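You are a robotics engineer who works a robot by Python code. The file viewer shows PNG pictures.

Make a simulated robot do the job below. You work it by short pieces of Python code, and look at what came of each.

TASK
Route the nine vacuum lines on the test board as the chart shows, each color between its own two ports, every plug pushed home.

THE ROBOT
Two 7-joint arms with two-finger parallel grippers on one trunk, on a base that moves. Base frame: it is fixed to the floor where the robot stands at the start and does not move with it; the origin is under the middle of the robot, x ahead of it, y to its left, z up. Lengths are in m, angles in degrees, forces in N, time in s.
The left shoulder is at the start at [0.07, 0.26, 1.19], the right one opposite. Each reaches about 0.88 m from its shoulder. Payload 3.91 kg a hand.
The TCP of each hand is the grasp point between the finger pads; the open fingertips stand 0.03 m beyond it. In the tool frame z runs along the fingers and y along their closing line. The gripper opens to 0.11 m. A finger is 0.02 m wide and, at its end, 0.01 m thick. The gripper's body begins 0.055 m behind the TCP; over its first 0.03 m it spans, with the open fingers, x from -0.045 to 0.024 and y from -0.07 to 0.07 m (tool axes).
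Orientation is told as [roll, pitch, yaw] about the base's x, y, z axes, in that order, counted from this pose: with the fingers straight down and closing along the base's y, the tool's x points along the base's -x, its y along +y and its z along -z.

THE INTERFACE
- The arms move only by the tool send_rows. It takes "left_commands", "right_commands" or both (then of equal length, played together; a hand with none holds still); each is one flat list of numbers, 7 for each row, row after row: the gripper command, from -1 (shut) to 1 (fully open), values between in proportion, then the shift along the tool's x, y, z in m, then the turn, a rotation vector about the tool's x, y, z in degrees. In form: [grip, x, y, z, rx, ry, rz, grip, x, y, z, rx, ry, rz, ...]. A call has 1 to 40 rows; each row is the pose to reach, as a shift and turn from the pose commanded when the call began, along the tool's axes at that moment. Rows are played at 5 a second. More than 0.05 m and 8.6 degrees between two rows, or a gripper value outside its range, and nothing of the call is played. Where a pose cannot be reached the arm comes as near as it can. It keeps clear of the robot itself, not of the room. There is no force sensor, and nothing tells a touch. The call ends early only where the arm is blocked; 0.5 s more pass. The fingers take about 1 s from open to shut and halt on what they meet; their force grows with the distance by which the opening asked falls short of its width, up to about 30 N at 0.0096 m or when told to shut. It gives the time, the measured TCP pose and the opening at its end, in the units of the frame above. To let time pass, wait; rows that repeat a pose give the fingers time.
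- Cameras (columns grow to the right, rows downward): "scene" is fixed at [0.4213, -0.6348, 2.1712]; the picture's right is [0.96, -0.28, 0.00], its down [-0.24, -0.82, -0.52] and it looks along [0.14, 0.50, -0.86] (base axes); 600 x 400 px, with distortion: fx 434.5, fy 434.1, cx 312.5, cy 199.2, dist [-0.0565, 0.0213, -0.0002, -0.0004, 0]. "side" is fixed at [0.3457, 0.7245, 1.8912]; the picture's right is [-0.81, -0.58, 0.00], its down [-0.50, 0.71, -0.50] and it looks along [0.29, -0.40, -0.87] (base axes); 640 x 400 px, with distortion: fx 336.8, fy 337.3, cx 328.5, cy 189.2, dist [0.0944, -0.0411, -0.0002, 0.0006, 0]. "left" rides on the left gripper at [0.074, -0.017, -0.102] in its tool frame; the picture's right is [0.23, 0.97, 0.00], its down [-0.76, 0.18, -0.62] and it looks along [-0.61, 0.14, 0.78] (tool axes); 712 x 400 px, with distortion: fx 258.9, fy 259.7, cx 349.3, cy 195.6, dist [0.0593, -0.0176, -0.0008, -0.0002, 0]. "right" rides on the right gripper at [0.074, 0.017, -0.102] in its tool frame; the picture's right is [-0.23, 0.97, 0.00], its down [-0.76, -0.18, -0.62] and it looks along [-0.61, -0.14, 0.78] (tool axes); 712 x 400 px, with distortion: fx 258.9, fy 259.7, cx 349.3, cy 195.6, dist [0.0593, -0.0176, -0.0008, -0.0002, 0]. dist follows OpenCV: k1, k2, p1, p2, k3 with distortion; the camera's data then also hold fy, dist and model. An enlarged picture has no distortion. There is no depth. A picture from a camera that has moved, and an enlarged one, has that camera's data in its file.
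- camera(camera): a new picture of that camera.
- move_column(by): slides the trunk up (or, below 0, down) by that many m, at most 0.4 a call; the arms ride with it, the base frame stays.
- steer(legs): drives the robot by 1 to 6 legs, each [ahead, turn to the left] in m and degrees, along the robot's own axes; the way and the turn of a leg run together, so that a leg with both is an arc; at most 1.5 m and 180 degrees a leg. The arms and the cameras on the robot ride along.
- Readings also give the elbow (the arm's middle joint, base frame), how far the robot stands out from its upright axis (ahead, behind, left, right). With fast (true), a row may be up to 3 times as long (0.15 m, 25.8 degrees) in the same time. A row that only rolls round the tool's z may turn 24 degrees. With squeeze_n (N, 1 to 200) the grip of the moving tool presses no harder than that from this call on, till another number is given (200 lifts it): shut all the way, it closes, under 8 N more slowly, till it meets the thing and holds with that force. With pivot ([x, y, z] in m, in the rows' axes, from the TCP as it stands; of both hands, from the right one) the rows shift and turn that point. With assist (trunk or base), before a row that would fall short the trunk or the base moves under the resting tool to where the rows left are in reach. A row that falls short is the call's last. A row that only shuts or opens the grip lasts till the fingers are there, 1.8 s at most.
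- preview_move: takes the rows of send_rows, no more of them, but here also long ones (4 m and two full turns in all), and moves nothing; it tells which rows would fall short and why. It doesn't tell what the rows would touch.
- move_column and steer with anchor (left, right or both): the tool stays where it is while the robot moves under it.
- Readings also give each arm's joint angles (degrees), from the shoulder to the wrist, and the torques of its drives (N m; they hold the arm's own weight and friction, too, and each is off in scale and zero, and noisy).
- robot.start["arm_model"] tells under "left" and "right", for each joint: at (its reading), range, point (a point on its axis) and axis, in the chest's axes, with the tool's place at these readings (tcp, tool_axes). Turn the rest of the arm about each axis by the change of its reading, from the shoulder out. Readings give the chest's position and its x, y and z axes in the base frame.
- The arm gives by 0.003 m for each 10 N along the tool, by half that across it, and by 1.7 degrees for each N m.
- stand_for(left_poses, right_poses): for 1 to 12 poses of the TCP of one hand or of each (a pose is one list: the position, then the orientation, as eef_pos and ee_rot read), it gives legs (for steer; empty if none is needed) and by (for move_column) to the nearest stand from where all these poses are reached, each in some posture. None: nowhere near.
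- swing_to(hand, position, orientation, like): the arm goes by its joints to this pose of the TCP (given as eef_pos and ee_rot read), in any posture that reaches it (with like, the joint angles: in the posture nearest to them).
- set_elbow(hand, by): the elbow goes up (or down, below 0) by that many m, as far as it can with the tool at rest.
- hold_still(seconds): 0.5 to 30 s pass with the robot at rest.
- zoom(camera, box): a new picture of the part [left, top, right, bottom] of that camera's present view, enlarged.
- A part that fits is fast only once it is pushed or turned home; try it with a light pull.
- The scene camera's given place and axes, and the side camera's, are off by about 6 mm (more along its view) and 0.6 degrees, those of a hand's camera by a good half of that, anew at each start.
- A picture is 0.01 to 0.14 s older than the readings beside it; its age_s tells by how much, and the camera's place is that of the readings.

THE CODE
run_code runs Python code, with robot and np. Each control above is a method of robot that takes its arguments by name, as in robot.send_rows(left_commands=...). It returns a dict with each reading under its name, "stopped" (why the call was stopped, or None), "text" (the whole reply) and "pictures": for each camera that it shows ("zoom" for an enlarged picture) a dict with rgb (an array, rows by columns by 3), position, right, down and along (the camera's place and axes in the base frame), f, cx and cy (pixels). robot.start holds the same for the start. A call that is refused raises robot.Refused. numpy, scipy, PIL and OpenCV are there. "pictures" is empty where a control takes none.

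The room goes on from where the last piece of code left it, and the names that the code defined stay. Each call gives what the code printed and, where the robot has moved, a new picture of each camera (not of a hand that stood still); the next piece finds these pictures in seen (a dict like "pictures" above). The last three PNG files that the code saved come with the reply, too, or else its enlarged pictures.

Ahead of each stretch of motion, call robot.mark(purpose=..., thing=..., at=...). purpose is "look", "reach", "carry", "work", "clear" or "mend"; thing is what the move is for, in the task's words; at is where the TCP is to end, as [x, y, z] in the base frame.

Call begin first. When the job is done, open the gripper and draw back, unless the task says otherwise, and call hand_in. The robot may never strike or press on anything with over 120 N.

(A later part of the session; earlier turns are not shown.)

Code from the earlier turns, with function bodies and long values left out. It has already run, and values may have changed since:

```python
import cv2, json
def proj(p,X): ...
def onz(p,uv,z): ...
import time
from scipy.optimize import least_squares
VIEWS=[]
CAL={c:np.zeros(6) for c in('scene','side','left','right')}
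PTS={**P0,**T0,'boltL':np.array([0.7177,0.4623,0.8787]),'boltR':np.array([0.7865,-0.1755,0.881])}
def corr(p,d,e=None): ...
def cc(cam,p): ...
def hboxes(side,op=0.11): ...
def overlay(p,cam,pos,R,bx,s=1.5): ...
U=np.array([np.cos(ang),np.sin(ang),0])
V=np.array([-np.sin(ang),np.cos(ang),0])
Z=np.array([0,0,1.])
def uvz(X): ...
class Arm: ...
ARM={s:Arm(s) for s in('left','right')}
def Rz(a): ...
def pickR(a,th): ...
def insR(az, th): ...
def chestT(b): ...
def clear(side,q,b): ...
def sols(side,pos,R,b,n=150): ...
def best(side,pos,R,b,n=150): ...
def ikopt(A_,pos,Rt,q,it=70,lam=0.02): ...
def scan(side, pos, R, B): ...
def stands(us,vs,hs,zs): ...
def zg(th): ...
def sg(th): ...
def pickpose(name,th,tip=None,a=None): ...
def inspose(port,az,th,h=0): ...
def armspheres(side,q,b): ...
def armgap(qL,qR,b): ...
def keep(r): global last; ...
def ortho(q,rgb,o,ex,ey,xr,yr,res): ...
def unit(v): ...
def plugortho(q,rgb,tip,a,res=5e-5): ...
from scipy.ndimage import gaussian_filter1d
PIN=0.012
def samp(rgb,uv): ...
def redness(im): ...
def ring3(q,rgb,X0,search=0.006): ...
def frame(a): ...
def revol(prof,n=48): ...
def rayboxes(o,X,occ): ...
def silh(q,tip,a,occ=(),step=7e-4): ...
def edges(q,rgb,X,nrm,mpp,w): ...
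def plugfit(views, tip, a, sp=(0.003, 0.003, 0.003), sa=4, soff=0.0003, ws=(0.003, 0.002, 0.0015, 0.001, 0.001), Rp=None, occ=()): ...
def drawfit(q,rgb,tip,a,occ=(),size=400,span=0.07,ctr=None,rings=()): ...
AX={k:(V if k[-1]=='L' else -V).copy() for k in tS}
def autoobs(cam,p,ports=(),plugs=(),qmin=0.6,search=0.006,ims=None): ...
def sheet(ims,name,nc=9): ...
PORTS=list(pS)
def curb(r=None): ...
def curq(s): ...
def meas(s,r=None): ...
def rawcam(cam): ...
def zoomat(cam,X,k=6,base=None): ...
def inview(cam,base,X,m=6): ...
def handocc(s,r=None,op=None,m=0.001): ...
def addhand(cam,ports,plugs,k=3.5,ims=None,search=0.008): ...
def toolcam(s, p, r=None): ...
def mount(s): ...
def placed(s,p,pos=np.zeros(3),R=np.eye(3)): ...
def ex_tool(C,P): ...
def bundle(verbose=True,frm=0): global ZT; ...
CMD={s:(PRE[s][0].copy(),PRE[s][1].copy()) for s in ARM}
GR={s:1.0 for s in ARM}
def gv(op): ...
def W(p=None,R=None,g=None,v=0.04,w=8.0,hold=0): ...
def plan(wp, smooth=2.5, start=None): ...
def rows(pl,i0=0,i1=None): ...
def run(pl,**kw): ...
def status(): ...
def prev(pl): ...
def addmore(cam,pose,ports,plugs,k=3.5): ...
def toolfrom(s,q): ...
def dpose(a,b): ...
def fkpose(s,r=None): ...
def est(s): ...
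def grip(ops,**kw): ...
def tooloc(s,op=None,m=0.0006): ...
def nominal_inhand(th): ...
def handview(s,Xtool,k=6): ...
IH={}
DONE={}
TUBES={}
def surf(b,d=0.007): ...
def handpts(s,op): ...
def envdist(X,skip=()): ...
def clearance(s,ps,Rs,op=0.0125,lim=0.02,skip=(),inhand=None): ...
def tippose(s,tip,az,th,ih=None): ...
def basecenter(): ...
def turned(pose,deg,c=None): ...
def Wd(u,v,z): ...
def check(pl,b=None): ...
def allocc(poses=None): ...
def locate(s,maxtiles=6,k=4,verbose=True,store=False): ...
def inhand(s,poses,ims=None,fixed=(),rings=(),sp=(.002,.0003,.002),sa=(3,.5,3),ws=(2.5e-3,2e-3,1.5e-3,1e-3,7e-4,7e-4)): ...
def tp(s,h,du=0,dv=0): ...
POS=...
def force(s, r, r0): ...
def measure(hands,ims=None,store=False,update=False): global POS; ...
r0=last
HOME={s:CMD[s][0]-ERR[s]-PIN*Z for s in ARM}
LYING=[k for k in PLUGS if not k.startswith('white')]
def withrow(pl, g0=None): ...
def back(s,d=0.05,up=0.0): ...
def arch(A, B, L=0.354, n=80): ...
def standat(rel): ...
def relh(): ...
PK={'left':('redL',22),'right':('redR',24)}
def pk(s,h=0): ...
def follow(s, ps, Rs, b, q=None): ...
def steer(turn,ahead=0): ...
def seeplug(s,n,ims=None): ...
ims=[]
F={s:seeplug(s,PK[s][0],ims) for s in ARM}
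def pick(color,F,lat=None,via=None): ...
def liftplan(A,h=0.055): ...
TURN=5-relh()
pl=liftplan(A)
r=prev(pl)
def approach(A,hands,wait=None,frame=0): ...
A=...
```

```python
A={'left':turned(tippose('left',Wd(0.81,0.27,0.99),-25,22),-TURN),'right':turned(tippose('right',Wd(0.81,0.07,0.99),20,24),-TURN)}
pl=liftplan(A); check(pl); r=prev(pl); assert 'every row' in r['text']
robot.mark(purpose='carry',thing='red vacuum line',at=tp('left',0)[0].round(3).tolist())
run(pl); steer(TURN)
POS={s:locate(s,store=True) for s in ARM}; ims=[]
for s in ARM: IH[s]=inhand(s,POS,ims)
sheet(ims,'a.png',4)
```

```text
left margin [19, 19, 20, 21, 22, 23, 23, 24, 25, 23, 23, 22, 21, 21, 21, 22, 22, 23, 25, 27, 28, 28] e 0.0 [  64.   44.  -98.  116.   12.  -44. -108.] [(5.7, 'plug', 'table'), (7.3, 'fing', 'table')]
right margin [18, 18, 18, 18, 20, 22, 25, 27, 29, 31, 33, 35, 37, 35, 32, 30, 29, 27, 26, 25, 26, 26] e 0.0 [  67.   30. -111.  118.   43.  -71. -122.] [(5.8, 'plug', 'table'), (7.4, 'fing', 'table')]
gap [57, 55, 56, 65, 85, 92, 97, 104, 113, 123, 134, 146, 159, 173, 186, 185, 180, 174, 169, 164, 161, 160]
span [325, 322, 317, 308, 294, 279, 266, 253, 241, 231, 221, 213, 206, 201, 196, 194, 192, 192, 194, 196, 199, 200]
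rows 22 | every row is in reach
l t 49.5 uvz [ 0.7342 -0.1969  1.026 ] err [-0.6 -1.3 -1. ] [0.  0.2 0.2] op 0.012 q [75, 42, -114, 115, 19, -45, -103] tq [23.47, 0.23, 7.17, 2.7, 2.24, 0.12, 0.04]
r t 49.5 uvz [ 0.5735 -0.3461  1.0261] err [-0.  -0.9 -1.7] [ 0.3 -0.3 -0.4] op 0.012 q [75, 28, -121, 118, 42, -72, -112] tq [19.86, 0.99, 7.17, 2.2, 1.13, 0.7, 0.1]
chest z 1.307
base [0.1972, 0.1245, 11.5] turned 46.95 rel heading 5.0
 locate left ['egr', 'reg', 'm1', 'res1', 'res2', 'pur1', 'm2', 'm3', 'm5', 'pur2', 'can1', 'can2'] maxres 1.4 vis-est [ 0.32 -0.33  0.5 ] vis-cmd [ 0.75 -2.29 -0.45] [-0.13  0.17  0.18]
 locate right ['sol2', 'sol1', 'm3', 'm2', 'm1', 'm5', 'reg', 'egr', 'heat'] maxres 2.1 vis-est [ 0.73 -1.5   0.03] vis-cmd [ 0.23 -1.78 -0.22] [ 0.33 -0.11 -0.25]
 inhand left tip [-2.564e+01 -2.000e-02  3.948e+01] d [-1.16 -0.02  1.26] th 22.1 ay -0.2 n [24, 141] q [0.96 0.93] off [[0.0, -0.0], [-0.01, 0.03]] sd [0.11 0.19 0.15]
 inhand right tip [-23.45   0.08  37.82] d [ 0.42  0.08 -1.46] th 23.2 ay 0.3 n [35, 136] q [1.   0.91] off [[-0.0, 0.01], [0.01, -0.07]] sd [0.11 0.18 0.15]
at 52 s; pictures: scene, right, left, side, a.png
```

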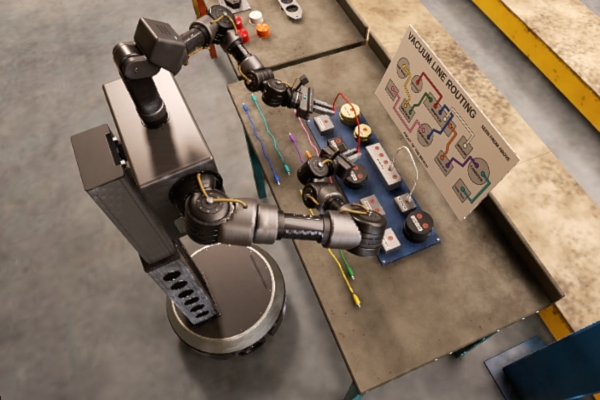

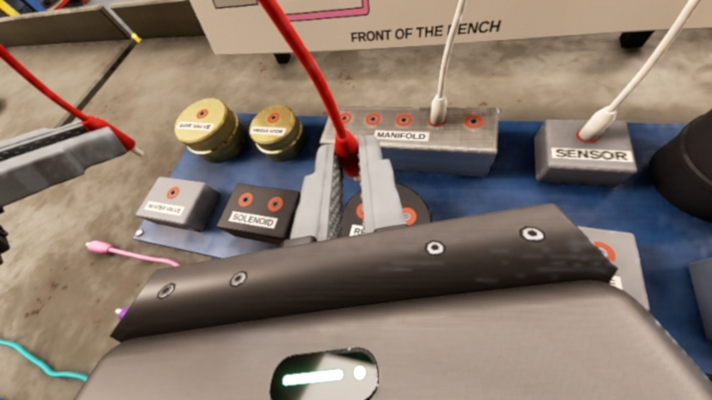

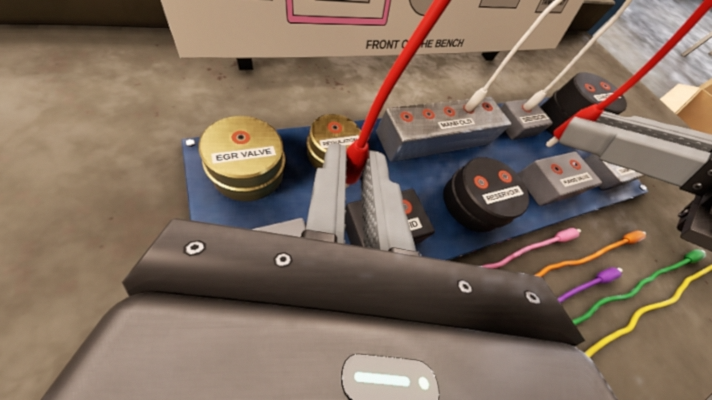

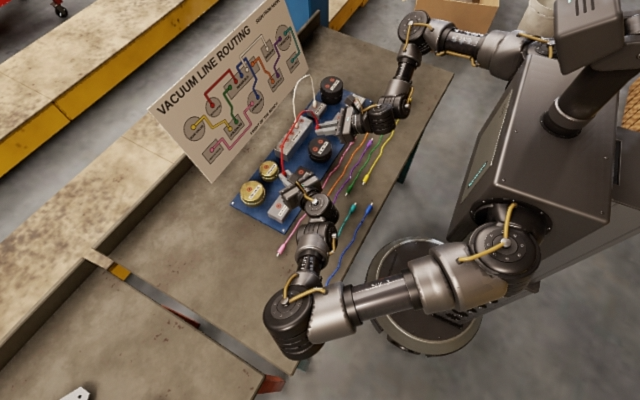

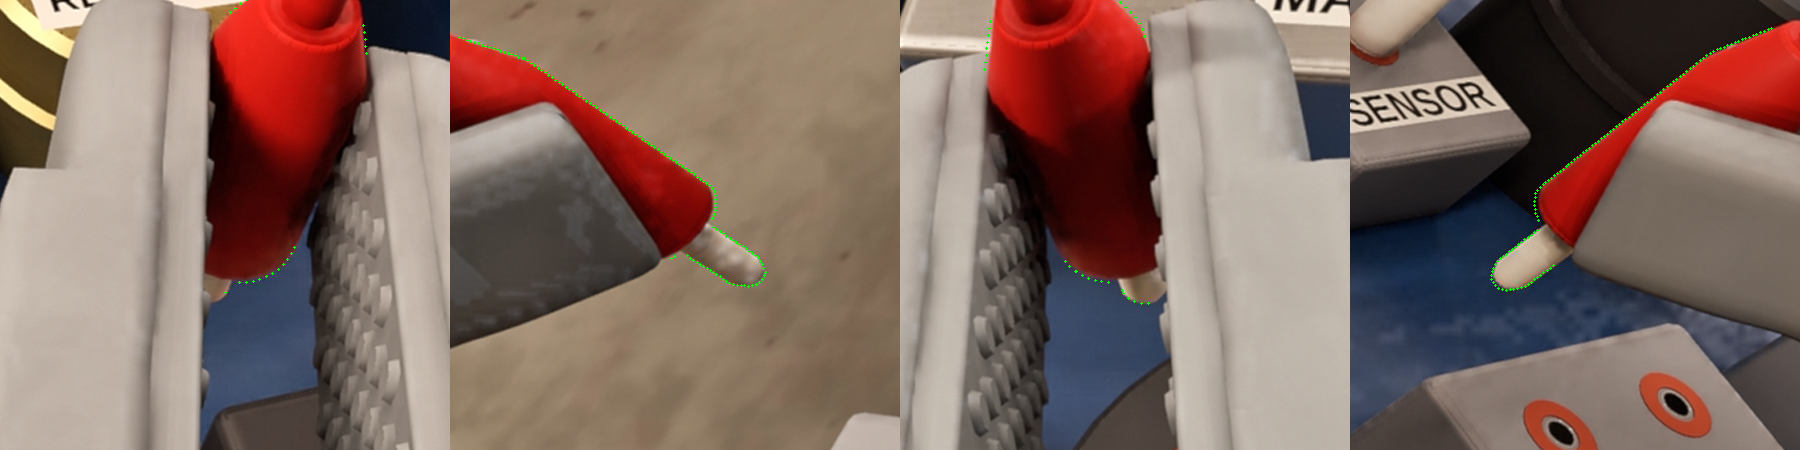

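```python
def hover(color,hands,wait=None,via=None,go=True):
    wp={}
    for s in ARM:
        pre=[W(*v) for v in via[s]] if via else []
        if s in hands: wp[s]=pre+[W(*tp(s,0.03,-0.005)),W(*tp(s,0.005),v=0.015)]
        elif wait and s in wait: wp[s]=pre+[W(*wait[s]),W()]
    pl=plan(wp); check(pl); r=prev(pl); assert 'every row' in r['text']
    if not go: return pl
    robot.mark(purpose='carry',thing=color+' vacuum line',at=tp(hands[0],0.005)[0].round(3).tolist())
    run(pl); return pl
def press(color,err,tol=0.002,over=0.011):
    global HOME,r0
    hands=list(err)
    for s in hands: assert np.linalg.norm(err[s][:2])<tol and 0.002<err[s][2]<0.008,'alignment'
    r0=last; HOME={s:CMD[s][0]-err[s]-PIN*Z for s in hands}
    robot.mark(purpose='work',thing=color+' vacuum line plug',at=HOME[hands[0]].round(3).tolist())
    run(plan({s:[W(HOME[s]+(PIN+0.002)*Z,v=0.003),W(HOME[s]-over*Z,v=0.005)] for s in hands},smooth=1.5)); print('push force',[force(s,last,r0) for s in hands])
    run(plan({s:[W(HOME[s]+0.0015*Z,v=0.007)] for s in hands},smooth=1.0)); print('pull force',[force(s,last,r0) for s in hands])
for s in ARM: CMD[s]=POS[s]
hover('red',['left','right'])
ims=[];err=measure(ARM,ims,store=True)
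press('red',err)
measure(ARM,ims);sheet(ims,'a.png',4)
```

```text
left margin [30, 34, 41, 49, 51, 49, 48, 48] e 0.0 [  56.   25.  -87.   83.    8.  -34. -110.] [(5.1, 'plug', 'reg')]
right margin [28, 32, 40, 41, 39, 38, 37, 37] e 0.0 [  63.   14. -102.   82.   19.  -72.  -94.] [(5.3, 'plug', 'man')]
gap [152, 134, 104, 75, 55, 48, 47, 47]
span [195, 183, 165, 147, 135, 131, 131, 131]
rows 8 | every row is in reach
l t 54.4 uvz [0.8997 0.2335 0.9559] err [-0.3  1.   0.1] [-0.1  0.  -0.3] op 0.012 q [70, 24, -110, 83, 14, -36, -93] tq [28.23, 0.01, 7.12, 1.28, 2.59, 0.11, -0.09]
r t 54.4 uvz [0.8988 0.0929 0.9582] err [-0.9  0.7  0.1] [-0.1  0.3 -0.1] op 0.012 q [60, 14, -99, 82, 24, -72, -102] tq [22.26, -0.98, 7.29, 2.11, 1.33, 0.48, 0.02]
chest z 1.3054
 locate left ['m1', 'm2'] maxres 0.1 vis-est [ 0.02 -1.14  0.7 ] vis-cmd [-0.22 -0.31  0.05] [-0.14 -0.04 -0.29]
 locate right ['m3', 'm5', 'reg'] maxres 0.2 vis-est [ 0.59 -0.5   0.66] vis-cmd [-0.61  0.36  0.34] [-0.12  0.34 -0.01]
 inhand left tip [-25.65  -0.14  39.08] d [-0.01 -0.12 -0.39] th 22.0 ay -0.2 n [22, 76] q [0.86 0.87] off [[-0.0, 0.0], [-0.01, -0.01]] sd [0.13 0.18 0.18]
left tip-port mm [-0.54 -0.3   5.24] tilt [-0.06 -0.12]
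 inhand right tip [-23.72   0.21  38.02] d [-0.27  0.13  0.2 ] th 23.6 ay 0.4 n [33, 58] q [0.85 0.9 ] off [[0.0, 0.0], [0.01, -0.01]] sd [0.16 0.17 0.18]
right tip-port mm [-0.76  0.15  4.87] tilt [ 0.03 -0.24]
l t 56.2 uvz [0.8999 0.2334 0.9361] err [-0.6  0.5  8.5] [-0.4 -1.4 -0.1] op 0.012 q [67, 22, -111, 79, 18, -34, -94] tq [15.95, -0.64, 1.03, 1.09, -2.09, 0.1, -0.03]
r t 56.2 uvz [0.8993 0.0926 0.9389] err [-1.2  0.6  8.7] [ 0.4 -0.9 -0.1] op 0.0119 q [60, 12, -102, 77, 27, -69, -100] tq [10.38, 0.1, 1.25, 0.54, -1.24, -0.16, 0.07]
chest z 1.307
push force [array([  4.3,  -3.6, -20.8]), array([  0.5,   0.2, -18.8])]
l t 57.1 uvz [0.8995 0.2333 0.9378] err [-1.   0.5 -2.3] [ 0.1 -0.  -0.1] op 0.012 q [68, 23, -111, 81, 16, -35, -94] tq [29.73, -0.33, 7.86, 1.44, 3.11, 0.09, 0.02]
r t 57.1 uvz [0.8999 0.0926 0.9396] err [-0.6  0.6 -3.1] [-0.1  0.3  0. ] op 0.0119 q [60, 13, -101, 79, 25, -70, -100] tq [24.66, -0.68, 7.97, 2.31, 1.8, 0.46, -0.05]
chest z 1.3046
pull force [array([-0.3,  0.2,  2.3]), array([-0.4, -0.7,  3.5])]
 locate left ['egr', 'm1', 'm5'] maxres 0.7 vis-est [-0.39 -1.04  1.28] vis-cmd [-0.51 -0.39 -1.72] [ 0.05 -0.03 -0.12]
 locate right ['m3', 'm5'] maxres 0.2 vis-est [ 0.22 -0.99  0.83] vis-cmd [-0.55  0.13 -2.02] [-0.07  0.31 -0.04]
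 inhand left tip [-25.82  -0.04  39.59] d [-0.18 -0.01  0.11] th 22.1 ay -0.2 n [23, 80] q [0.96 0.61] off [[-0.0, -0.0], [-0.0, 0.01]] sd [0.21 0.2  0.2 ]
left tip-port mm [  0.08  -0.11 -12.66] tilt [0.04 0.01]
 inhand right tip [-23.69   0.09  38.52] d [-0.24  0.    0.7 ] th 24.4 ay 0.2 n [32, 57] q [0.88 0.63] off [[-0.0, -0.0], [0.0, 0.01]] sd [0.31 0.21 0.23]
right tip-port mm [  0.55  -0.08 -13.02] tilt [0.85 0.  ]
at 57 s; pictures: scene, right, left, side, a.png
```

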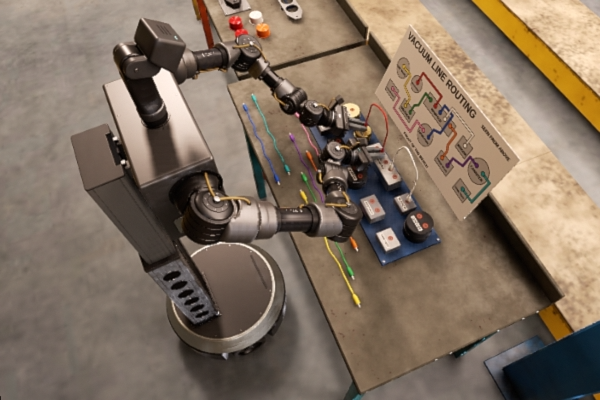

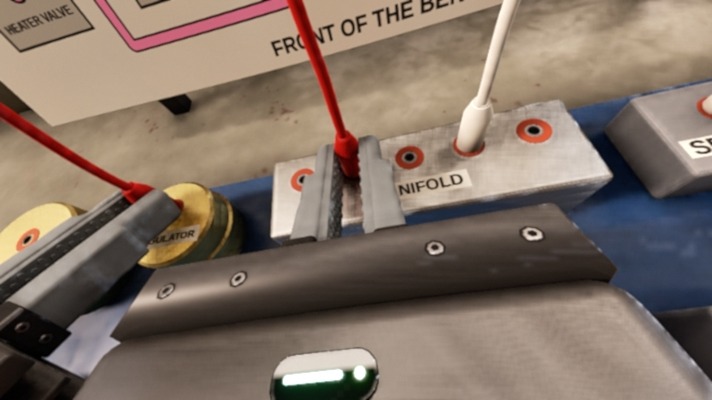

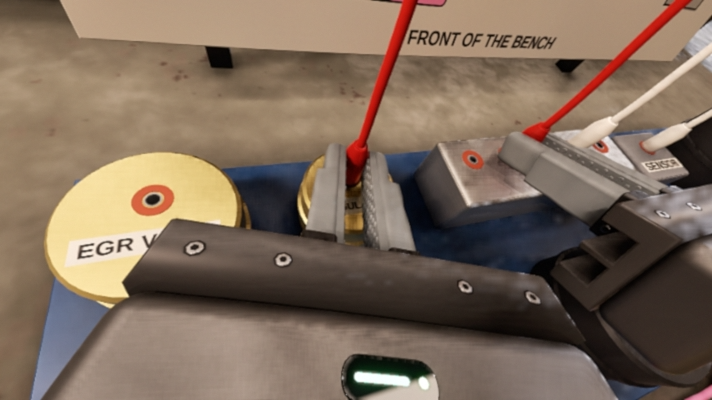

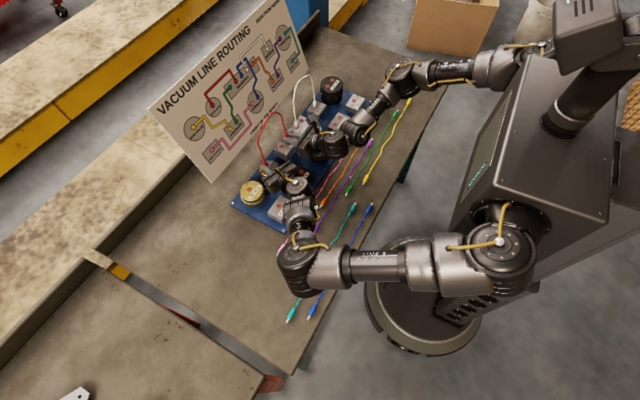

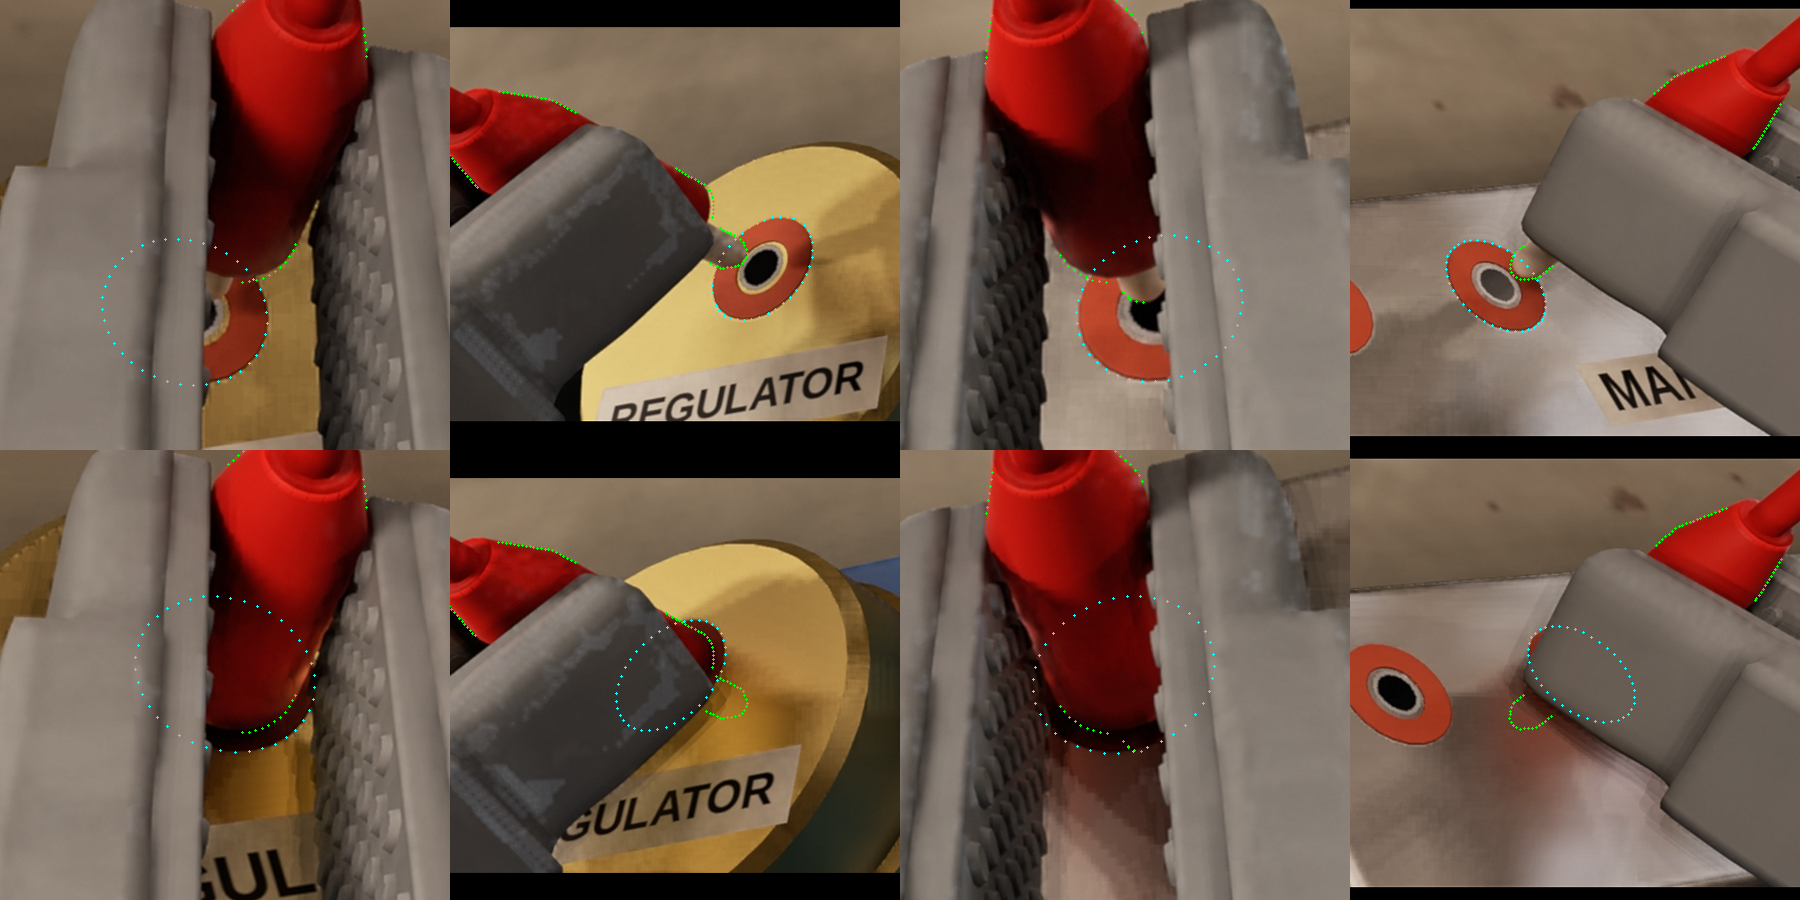

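```python
DONE.update(reg='red',m2='red'); TUBES['red']=arch(PTS['reg'],PTS['m2'],0.353); IHlast=dict(IH)
old={k:PTS[k].copy() for k in PTS}; t0=time.time(); bundle(frm=len(VIEWS)-12); print(time.time()-t0,'max port change',max(np.linalg.norm(PTS[k]-old[k]) for k in PORTS))
print({k:(uvz(PTS[k])*1e3).round(1).tolist() for k in PORTS})
def plugocc():
    Rb=np.stack([U,V,Z],1); return [(PTS[k],Rb@Rz(a),[(-.0074,.0074),(-.003,.003),(0,.034)]) for k in DONE for a in(0,45,90,135)]
def ringedges(q,rgb,n,occ):
    an=np.linspace(0,2*np.pi,60,endpoint=False); nn=np.cos(an)[:,None]*U+np.sin(an)[:,None]*V; ts=np.arange(-1.4e-3,1.41e-3,5e-5); C=PTS[n]; H,Wd_=rgb.shape[:2]
    if (C-q['position'])@q['along']<0.03: return None
    vis=~(rayboxes(q['position'],C+nn*0.0078,occ)|rayboxes(q['position'],C+nn*0.0097,occ))
    P=proj(q,C+nn*0.0086); vis&=(P[:,0]>15)&(P[:,0]<Wd_-15)&(P[:,1]>15)&(P[:,1]<H-15)
    if vis.sum()<10: return None
    C=C.copy()
    for it,wd in enumerate((1.0,0.6)):
        pr=samp(rgb,proj(q,C+nn[:,None]*(0.0086+ts)[None,:,None])); g=np.linalg.norm(gaussian_filter1d(pr,3,axis=1,order=1,mode='nearest'),axis=-1)
        k=(g*np.exp(-(ts/(wd*1e-3))**2/2))[:,4:-4].argmax(1)+4; ar=np.arange(60); ci=pr[ar,np.maximum(k-9,0)];co=pr[ar,np.minimum(k+9,len(ts)-1)]
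        ok=vis&(redness(ci)>0.10)&(ci[:,1]>0.12*ci[:,0])&(ci[:,1]>=0.9*ci[:,2])&(redness(co)<0.65*redness(ci))
        if ok.sum()<10: return None
        E=C+nn*(0.0086+ts[k])[:,None]; A=np.c_[np.cos(an),np.sin(an)]; w=ok*1.
        for _ in range(6): x=np.linalg.solve(A.T@(A*w[:,None])+0.3*np.eye(2),A.T@(w*ts[k])); r=ts[k]-A@x; w=ok/(1+(r/1.5e-4)**2)
        C=C+U*x[0]+V*x[1]
    ok&=np.abs(r)<2.5e-4
    return proj(q,E[ok]) if ok.sum()>=10 else None
def locate(s,maxtiles=7,k=4,verbose=True,store=False,prior=None):
    e_=est(s); pe,Re=prior or e_; base=placed(s,rawcam(s),pe,Re); q=cc(s,base); occ=allocc({s:(pe,Re)})+plugocc()
    for h in IH:
        p_,R_=(pe,Re) if h==s else est(h); t,a=IH[h]; occ.append((p_+R_@t,R_@frame(a),[(-.007,.007),(-.007,.007),(-.046,-.011)])); occ.append((p_+R_@t,R_@frame(a),[(-.003,.003),(-.003,.003),(-.012,0.0005)]))
    an=np.linspace(0,2*np.pi,12,endpoint=False); nn=np.cos(an)[:,None]*U+np.sin(an)[:,None]*V
    todo=[n for n in PORTS if inview(s,base,PTS[n],8) and (~rayboxes(q['position'],PTS[n]+0.0086*nn,occ)).sum()>=3]
    todo.sort(key=lambda n:np.linalg.norm(PTS[n]-pe)); tiles=[]
    while todo and len(tiles)<maxtiles:
        p=placed(s,zoomat(s,PTS[todo[0]],k,base),pe,Re); qq=cc(s,p); H,W_=p['rgb'].shape[:2]
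        ns=[n for n in todo if n==todo[0] or all(10<u[0]<W_-10 and 10<u[1]<H-10 for u in proj(qq,PTS[n]+0.01*nn))]; tiles.append((p,ns)); todo=[n for n in todo if n not in ns]
    sp=np.r_[[.0007]*3,[np.radians(.08)]*3]; x=np.zeros(7)
    # coarse: whole free rings
    ob=[(p,autoobs(s,p,[n for n in ns if n not in DONE],[],qmin=0.45,search=0.003)) for p,ns in tiles]
    if any(o for _,o in ob): x[:6]=least_squares(lambda e:np.concatenate([e/sp]+[(proj(corr(p,CAL[s],e),PTS[n])-uv)/1.0 for p,o in ob for n,(uv,_) in o.items()]),np.zeros(6),x_scale=1e-3,loss='soft_l1').x
    for it in range(2):
        obs=[(p,n,ringedges(corr(p,CAL[s],x[:6]),p['rgb'],n,occ)) for p,ns in tiles for n in ns]; obs=[o for o in obs if o[2] is not None]
        def res(x):
            r=[x[:6]/sp,x[6:]/8e-5]
            for p,n,uv in obs:
                qq=corr(p,CAL[s],x[:6]); sg_=3.5e-4*max(1,np.linalg.norm(PTS[n]-qq['position'])/0.2); r.append((np.linalg.norm(onz(qq,uv,PTS[n][2])-PTS[n],axis=1)-0.0086-x[6])/sg_)
            return np.concatenate(r)
        sol=least_squares(res,x,x_scale=1e-3,loss='cauchy',f_scale=1.0); x=sol.x
    pv=toolfrom(s,corr(base,x[:6]))
    if verbose: print(' locate',s,{n:len(uv) for _,n,uv in obs},'rms',np.sqrt((sol.fun[7:]**2).mean()).round(2) if obs else None,'vis-est',dpose(pv,e_)[0],'vis-cmd',*dpose(pv,CMD[s]))
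    return pv
measure(ARM)
for th in(10,15,20):
  for rel in(-28,-22,-16):
    b=standat(rel); o=[scan(s,*pickpose(n,t_,a=AX[n]),[b]) for s,n,t_ in[('left','yellowL',22),('right','yellowR',th)]]
    print('pick',th,rel,[m.round(0) for m,q in o],round(armgap(o[0][1][0],o[1][1][0],b),3))
  for rel in(5,12,20):
    b=standat(rel); o=[scan(s,*inspose(pt,az,t_),[b]) for s,pt,az,t_ in[('left','egr',-25,22),('right','sol1',15,th)]]
    print('ins',th,rel,[m.round(0) for m,q in o],[np.degrees(q[0]).round(0) for m,q in o],round(armgap(o[0][1][0],o[1][1][0],b),3))
for s,pt,az,th in[('left','egr',-25,22),('left','egr',-25,18),('right','sol1',15,15)]:
    print(pt,az,th,clearance(s,*tippose(s,PTS[pt]-0.0126*Z,az,th,nominal_inhand(th)),op=0.024,lim=0.035))
```

```text
[('l', 'L12', 3, 0.1), ('l', 'L12', 3, 0.3), ('l', 'L12', 1, 0.0), ('l', 'L12', 2, 0.1), ('r', 'R13', 2, 0.1), ('r', 'R13', 4, 0.2), ('r', 'R13', 2, 0.2), ('r', 'R13', 1, 0.2), ('l', 'L14', 2, 0.0), ('r', 'R15', 1, 0.0), ('r', 'R15', 1, 0.0), ('r', 'R15', 1, 0.0)]
scene [0.9 0.6 1. ] [-0.26 -0.4  -0.16] sd [1.2 1.2 1. ]
side [1.4 2.6 5.8] [-0.07 -0.06 -0.41] sd [0.8 0.9 0.7]
left [-2.6 -2.6 -6.9] [-0.06  0.02 -0.26] sd [0.1 0.2 0.4]
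right [-0.8  1.5 -2.3] [0.15 0.06 0.39] sd [0.1 0.2 0.4]
sd m3 [0.35 0.23 0.39] m3 [0.9126 0.1632 0.9162] ZT 0.8599
71.14801931381226 max port change 0.0006798210234374838
{'egr': [918.9, 326.6, 919.5], 'reg': [925.0, 223.6, 911.8], 'heat': [809.1, 324.4, 901.2], 'sol1': [812.2, 217.4, 905.9], 'sol2': [812.3, 179.4, 906.0], 'm1': [925.1, 126.6, 916.1], 'm2': [925.1, 92.6, 916.1], 'm3': [925.2, 58.7, 916.2], 'm4': [925.3, 24.7, 916.2], 'm5': [925.4, -9.2, 916.2], 'res1': [815.3, 77.5, 916.3], 'res2': [815.4, 39.6, 916.3], 'pur1': [812.4, -62.5, 906.3], 'pur2': [812.5, -100.5, 906.3], 'sen': [925.4, -106.1, 900.7], 'can1': [915.7, -188.0, 940.8], 'can2': [915.8, -226.0, 940.8], 'tank': [807.6, -207.2, 900.8]}
 locate left {'egr': 60, 'm1': 60, 'm5': 33, 'sen': 26} rms 0.32 vis-est [-0.52 -0.61  0.64] vis-cmd [-0.63  0.04 -2.37] [-0.   -0.02 -0.14]
 locate right {'m1': 31, 'm3': 60, 'm4': 26, 'm5': 60, 'egr': 35} rms 0.16 vis-est [-0.15 -0.53  0.37] vis-cmd [-0.92  0.6  -2.48] [-0.12  0.33 -0.03]
 inhand left tip [-25.87  -0.09  39.54] d [-0.23 -0.06  0.06] th 22.2 ay -0.0 n [22, 78] q [0.73 0.58] off [[-0.0, -0.0], [-0.0, 0.01]] sd [0.25 0.21 0.23]
left tip-port mm [ 5.00e-02  1.00e-02 -1.29e+01] tilt [ 0.03 -0.18]
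 inhand right tip [-23.63   0.09  38.61] d [-0.18  0.    0.79] th 24.2 ay 0.3 n [31, 57] q [0.9  0.65] off [[-0.0, -0.0], [0.0, 0.0]] sd [0.31 0.21 0.23]
right tip-port mm [ 3.900e-01 -1.000e-02 -1.297e+01] tilt [ 0.64 -0.08]
pick 10 -28 [array([17.]), array([22.])] 0.134
pick 10 -22 [array([16.]), array([21.])] 0.14
pick 10 -16 [array([11.]), array([21.])] 0.14
ins 10 5 [array([60.]), array([18.])] [array([  54.,   37.,  -83.,   83.,    4.,  -18., -111.]), array([  38.,   -0.,  -95.,   75.,   66.,  -43., -151.])] 0.086
ins 10 12 [array([50.]), array([16.])] [array([  58.,   27.,  -86.,   74.,    1.,  -14., -111.]), array([  75.,   -6., -131.,   86.,  -51.,  -92.,    1.])] 0.086
ins 10 20 [array([37.]), array([15.])] [array([  61.,   14.,  -89.,   63.,   -1.,   -8., -110.]), array([  72.,    7., -125.,   94.,  -45., -100.,   -8.])] 0.086
pick 15 -28 [array([17.]), array([20.])] 0.113
pick 15 -22 [array([16.]), array([19.])] 0.119
pick 15 -16 [array([11.]), array([19.])] 0.123
ins 15 5 [array([60.]), array([19.])] [array([  54.,   37.,  -83.,   83.,    4.,  -18., -111.]), array([  43.,    1., -100.,   78.,   65.,  -54., -147.])] 0.086
ins 15 12 [array([50.]), array([19.])] [array([  58.,   27.,  -86.,   74.,    1.,  -14., -111.]), array([  76.,   -3., -128.,   90.,  -44.,  -88.,   -9.])] 0.086
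ins 15 20 [array([37.]), array([19.])] [array([  61.,   14.,  -89.,   63.,   -1.,   -8., -110.]), array([  72.,    9., -121.,   97.,  -45.,  -96.,  -12.])] 0.086
pick 20 -28 [array([17.]), array([17.])] 0.091
pick 20 -22 [array([16.]), array([17.])] 0.096
pick 20 -16 [array([11.]), array([16.])] 0.1
ins 20 5 [array([60.]), array([24.])] [array([  54.,   37.,  -83.,   83.,    4.,  -18., -111.]), array([  57.,    1., -116.,   83.,   56.,  -70., -123.])] 0.086
ins 20 12 [array([50.]), array([23.])] [array([  58.,   27.,  -86.,   74.,    1.,  -14., -111.]), array([  76.,    1., -124.,   93.,  -34.,  -85.,  -23.])] 0.086
ins 20 20 [array([37.]), array([23.])] [array([  61.,   14.,  -89.,   63.,   -1.,   -8., -110.]), array([  72.,   12., -116.,   99.,  -44.,  -92.,  -19.])] 0.086
egr -25 22 [(3.8, 'fing', 'egr'), (26.8, 'box', 'heat')]
egr -25 18 [(4.0, 'fing', 'egr'), (19.7, 'box', 'heat')]
sol1 15 15 [(4.3, 'fing', 'sol')]
at 57 s; pictures: 487_zoom.png, 489_zoom.png, 491_zoom.png
```

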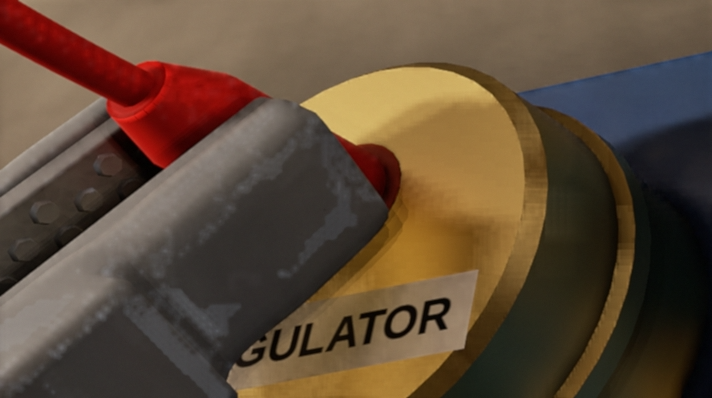

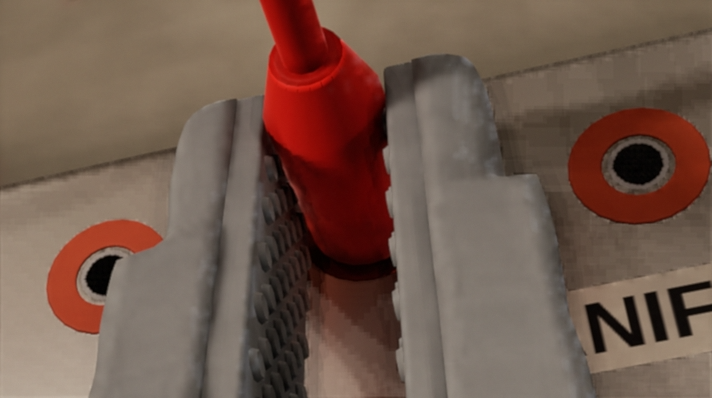

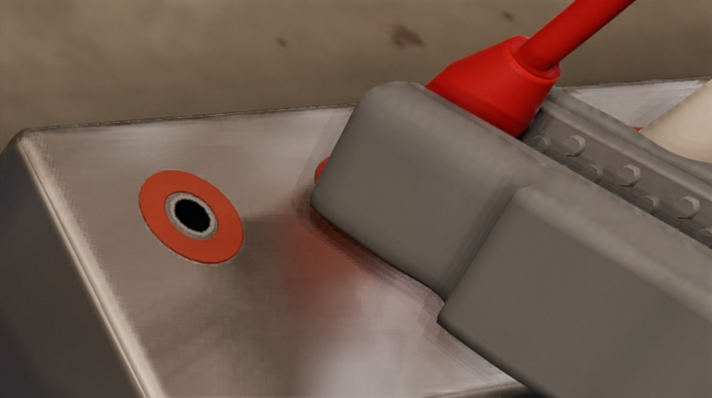

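```python
def topick(color,prevcolor,rel,held,op=0.024,h=0.125,go=True,rop=0.024,bk=0.06):
    global TURN
    TURN=0 if rel is None else rel-relh()
    A={s:turned(pk(s,h),-TURN) for s in ARM}
    wp={s:[W(back(s,bk),g=rop,v=0.025) if s in held else W(),W(*A[s],g=op)] for s in ARM}
    ih=dict(IH); IH.clear()
    pl=withrow(plan(wp)); check(pl)
    r=prev(plan({s:wp[s]+[W(*turned(pk(s,0),-TURN))] for s in ARM})); r2=prev(pl)
    if TURN:
        for s in ARM: ps=[turned(A[s],a) for a in np.linspace(0,TURN,10)]; print(' sweep',clearance(s,[p for p,_ in ps],[R for _,R in ps],op=op,lim=0.05)[:4])
    if not go or 'every row' not in r['text'] or 'every row' not in r2['text']: IH.update(ih); print('NOT RUN'); return None
    robot.mark(purpose='clear',thing=prevcolor+' vacuum line',at=A['left'][0].round(3).tolist())
    run(pl)
    if TURN: robot.mark(purpose='reach',thing=color+' vacuum line',at=pk('left')[0].round(3).tolist()); steer(TURN)
    ims=[];F={s:seeplug(s,PK[s][0],ims) for s in ARM};sheet(ims,'a.png',2); return F
def lookboard(X=None,k=3.2,name='b.png'):
    X=PTS['m3']-0.05*U+0.08*Z if X is None else X
    sheet([cv2.resize(zoomat(c,X,k)['rgb'],(900,580)) for c in('side','scene')],name,2)
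PK={'left':('yellowL',21),'right':('yellowR',21)}
F=topick('yellow','red',-22,['left','right']); lookboard()
```

```text
left margin [47, 48, 50, 52, 47, 43, 40, 37, 35, 34, 32, 31, 30, 29, 28, 26, 25, 24, 23, 23, 22, 21, 20, 19] e 0.0 [ 111.   -4. -126.  114.  -64.   20.  -47.] [(4.9, 'fing', 'plug_reg'), (7.7, 'fing', 'reg'), (9.7, 'fing', 'tube_red'), (18.0, 'box', 'sol')]
right margin [36, 36, 36, 35, 34, 36, 39, 41, 35, 33, 33, 32, 30, 29, 28, 27, 25, 23, 22, 20, 18, 17, 16, 15] e 0.0 [ 109.   14. -132.  101.  -69.    1. -121.] [(4.6, 'fing', 'plug_m2'), (5.7, 'fing', 'man'), (10.5, 'fing', 'tube_red'), (11.7, 'box', 'res')]
gap [48, 50, 54, 62, 72, 85, 100, 115, 129, 142, 155, 154, 149, 143, 138, 133, 128, 124, 121, 119, 118, 113, 103, 99]
rows 26 | every row is in reach
rows 24 | every row is in reach
 sweep []
 sweep []
l t 63.4 uvz [0.5898 0.2473 1.0173] err [ 0.5  0.9 -0.6] [-0.1  0.   0.2] op 0.0242 q [107, -1, -121, 113, -71, 19, -49] tq [24.13, 0.93, 4.76, -2.52, -0.82, 0.1, -0.03]
r t 63.4 uvz [ 0.7744 -0.0967  1.0191] err [-1.3  0.5  1.1] [ 0.1 -0.  -0.1] op 0.0241 q [106, 16, -126, 100, -74, -1, -123] tq [22.25, 0.08, 5.69, -2.19, -0.78, 0.12, 0.01]
chest z 1.305
base [0.2004, 0.1248, -15.4] turned -27.01 rel heading -21.9
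 see left yellowL d [-1.1   0.55 -0.  ] yaw 0.4 q 0.94 est-cmd [ 0.28 -0.2  -0.82]
 see right yellowR d [-1.73 -0.87 -0.  ] yaw -0.0 q 0.96 est-cmd [1.01 1.42 0.6 ]
at 65 s; pictures: scene, right, left, side, a.png, b.png
```

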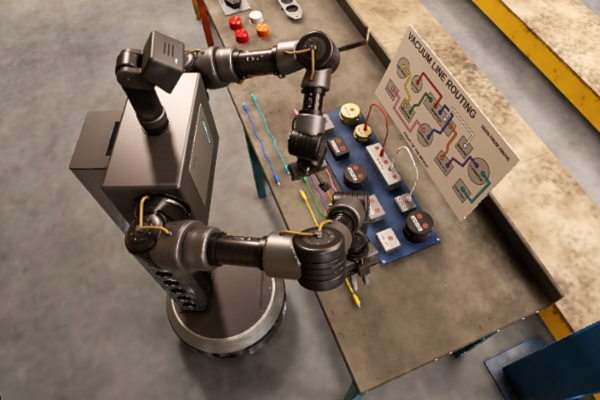

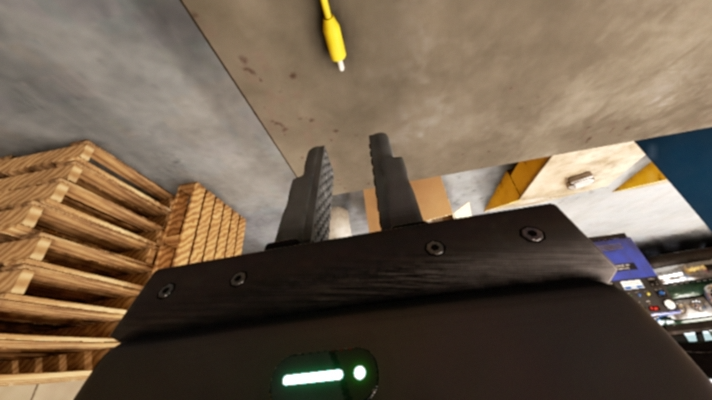

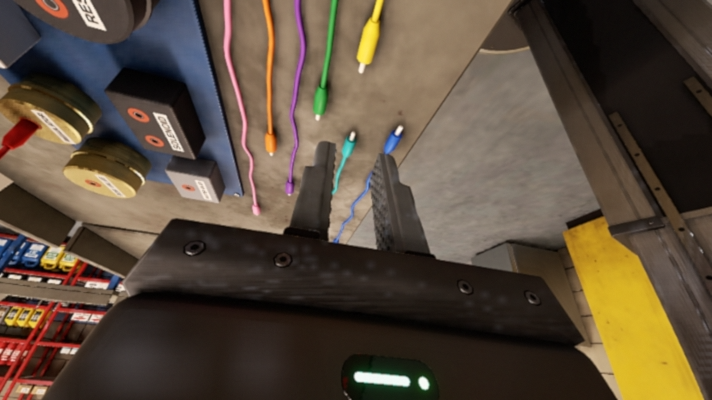

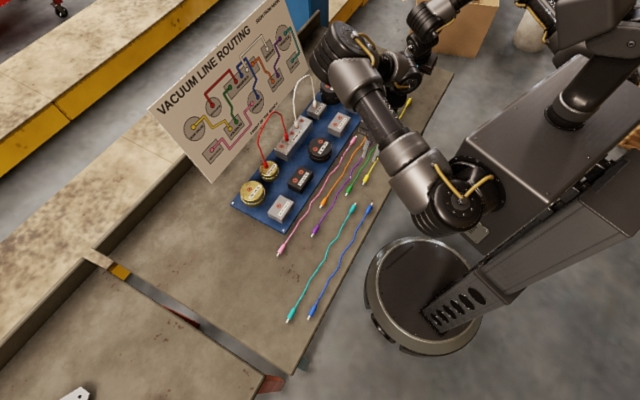

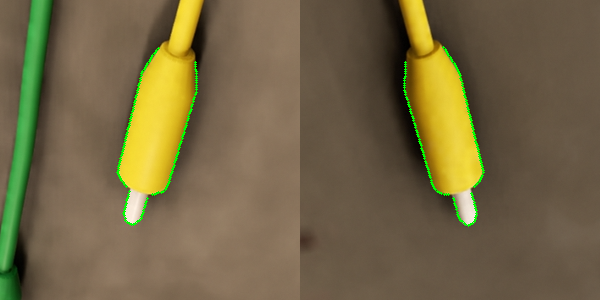

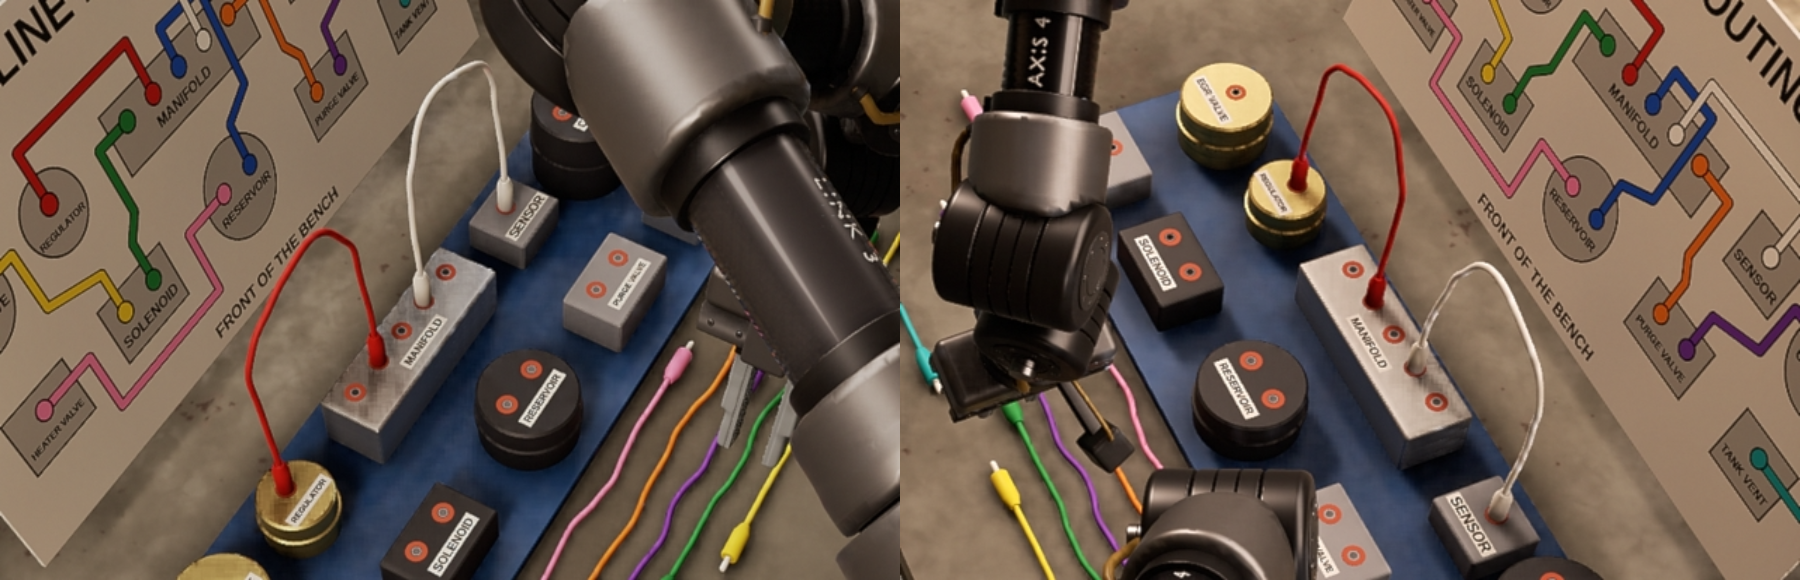

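```python
def precarry(WP,rel,hands=('left','right'),wait=None):
    turn=0 if rel is None else rel-relh(); ih=dict(IH)
    for s in ARM: IH[s]=nominal_inhand(PK[s][1])
    A={s:turned(tippose(s,Wd(*WP[s][:3]),WP[s][3],PK[s][1]),-turn) for s in ARM}
    wt={s:tippose(s,Wd(*wait[s][:3]),wait[s][3],PK[s][1]) for s in wait} if wait else None
    ap=approach(A,hands,wt,frame=-turn)
    pl=plan({s:[W(*pk(s,0)),W(*pk(s,0.055),v=0.025),W(*A[s])]+ap[s]+([W(*turned(tp(s,-0.023),-turn))] if s in hands else [W()]) for s in ARM}); r=prev(pl); Q={}
    for s in ARM: Q[s],E=follow(s,*pl[s][:2],curb()); print(s,ARM[s].margin(Q[s]).min(1).round(0).astype(int).tolist(),np.degrees(Q[s][-1]).round(0))
    print('gap',[int(1e3*armgap(a,b,curb())) for a,b in zip(Q['left'],Q['right'])])
    for s in hands: print(s,clearance(s,*tp(s,-0.0126),op=0.024,lim=0.03))
    if turn:
        for s in ARM: ps=[turned(A[s],a) for a in np.linspace(0,turn,10)]; print(' sweep',clearance(s,[p for p,_ in ps],[R for _,R in ps],lim=0.06,inhand=IH[s])[:4])
    IH.clear();IH.update(ih); return 'every row' in r['text']
def carry(color,WP,rel):
    global POS
    turn=0 if rel is None else rel-relh()
    A={s:turned(tippose(s,Wd(*WP[s][:3]),WP[s][3],PK[s][1]),-turn) for s in ARM}
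    pl=liftplan(A); check(pl); r=prev(pl); assert 'every row' in r['text']
    robot.mark(purpose='carry',thing=color+' vacuum line',at=tp('left',0)[0].round(3).tolist())
    run(pl)
    if turn: steer(turn)
    POS={s:locate(s) for s in ARM}; ims=[]
    for s in ARM: IH[s]=inhand(s,POS,ims); CMD[s]=POS[s]
    sheet(ims,'a.png',4)
JOB={'left':('egr',-25,21),'right':('sol1',25,21)}
WP={'left':(0.79,0.36,0.99,-30),'right':(0.78,0.15,0.99,30)}
if precarry(WP,5):
    pick('yellow',F); carry('yellow',WP,5)
```

```text
rows 29 | every row is in reach
left [19, 19, 18, 17, 17, 18, 19, 20, 22, 23, 24, 23, 21, 21, 20, 20, 21, 22, 23, 24, 27, 30, 36, 44, 51, 56, 60, 60, 59] [  53.   36.  -84.   81.    6.  -16. -112.]
right [15, 15, 16, 16, 16, 16, 17, 19, 21, 24, 27, 29, 32, 32, 30, 29, 28, 26, 26, 25, 26, 29, 34, 38, 35, 33, 32, 32, 32] [  49.    9. -102.   87.   42.  -55. -128.]
gap [99, 98, 96, 95, 95, 98, 112, 125, 132, 141, 151, 164, 177, 191, 206, 221, 222, 212, 203, 194, 186, 171, 151, 126, 101, 89, 87, 87, 87]
left [(3.9, 'fing', 'egr'), (25.0, 'box', 'heat')]
right [(3.9, 'fing', 'sol')]
 sweep []
 sweep []
left [(1.4, 'fing', 'table')]
right [(1.5, 'fing', 'table')]
rows 8 | every row is in reach
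l t 67.8 uvz [0.6131 0.0592 0.893 ] err [ 0.2 -1.1  0.1] [ 0.2 -0.2 -0.2] op 0.0123 q [91, -5, -130, 101, -68, 7, -53] tq [25.85, -0.83, 4.6, -0.46, -0.9, 0.14, 0.0]
r t 67.8 uvz [ 0.6227 -0.331   0.8935] err [-0.2  0.9  0.5] [ 0.3  0.1 -0.1] op 0.0122 q [90, 15, -128, 90, -68, -12, -127] tq [23.02, 0.11, 5.24, -0.65, -0.62, -0.05, 0.08]
chest z 1.3043
left margin [17, 17, 18, 19, 21, 22, 23, 24, 22, 21, 21, 20, 20, 21, 22, 23, 25, 27, 28, 29] e 0.0 [  63.   58.  -96.  115.    8.  -24. -109.] [(5.2, 'plug', 'table'), (6.8, 'fing', 'table')]
right margin [16, 16, 16, 17, 19, 22, 24, 27, 29, 32, 32, 30, 28, 27, 26, 26, 26, 26, 28, 28] e 0.0 [  62.   23. -106.  116.   44.  -66. -131.] [(5.3, 'plug', 'table'), (6.9, 'fing', 'table')]
gap [96, 94, 96, 110, 120, 128, 137, 149, 162, 176, 190, 206, 221, 219, 209, 200, 193, 186, 182, 181]
span [344, 342, 337, 327, 313, 298, 285, 272, 260, 250, 240, 232, 225, 220, 215, 212, 210, 210, 210, 210]
rows 20 | every row is in reach
l t 72.3 uvz [0.8296 0.0927 1.0278] err [-0.8 -0.6  1.2] [ 0.1 -0.1  0.2] op 0.0123 q [75, 57, -113, 116, 17, -25, -106] tq [20.36, 1.28, 7.17, 2.75, 2.48, 0.14, -0.01]
r t 72.3 uvz [ 0.7145 -0.1125  1.0266] err [-0.2  0.6 -0. ] [ 0.2 -0.2  0.3] op 0.0122 q [67, 22, -114, 116, 45, -66, -124] tq [19.79, -0.39, 7.07, 2.68, 1.24, 0.8, -0.06]
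chest z 1.3058
base [0.1983, 0.1263, 11.6] turned 26.98 rel heading 5.2
 locate left {'heat': 30, 'sol1': 31, 'egr': 59, 'reg': 18, 'sol2': 22, 'res1': 20, 'res2': 15, 'm1': 60, 'm2': 26, 'm3': 55, 'm4': 26, 'm5': 46, 'sen': 25, 'can1': 10, 'can2': 16} rms 0.17 vis-est [-0.73  0.04  0.3 ] vis-cmd [-0.5  -0.95  0.38] [0.03 0.04 0.05]
 locate right {'sol2': 14, 'm1': 60, 'm2': 29, 'm3': 60, 'reg': 26, 'egr': 60, 'heat': 60, 'm4': 26, 'm5': 60} rms 0.13 vis-est [-0.19 -0.45 -0.42] vis-cmd [-0.85 -0.06  0.75] [ 0.13 -0.14  0.43]
 inhand left tip [-25.91   0.07  38.34] d [-1.14  0.07  0.67] th 20.8 ay 0.0 n [24, 138] q [1.   0.97] off [[0.0, -0.01], [-0.01, 0.03]] sd [0.11 0.21 0.14]
 inhand right tip [-24.22  -0.    38.15] d [ 0.55 -0.    0.48] th 20.2 ay -0.1 n [35, 149] q [0.69 0.93] off [[-0.0, 0.01], [-0.01, -0.09]] sd [0.11 0.19 0.13]
at 74 s; pictures: scene, right, left, side, a.png
```

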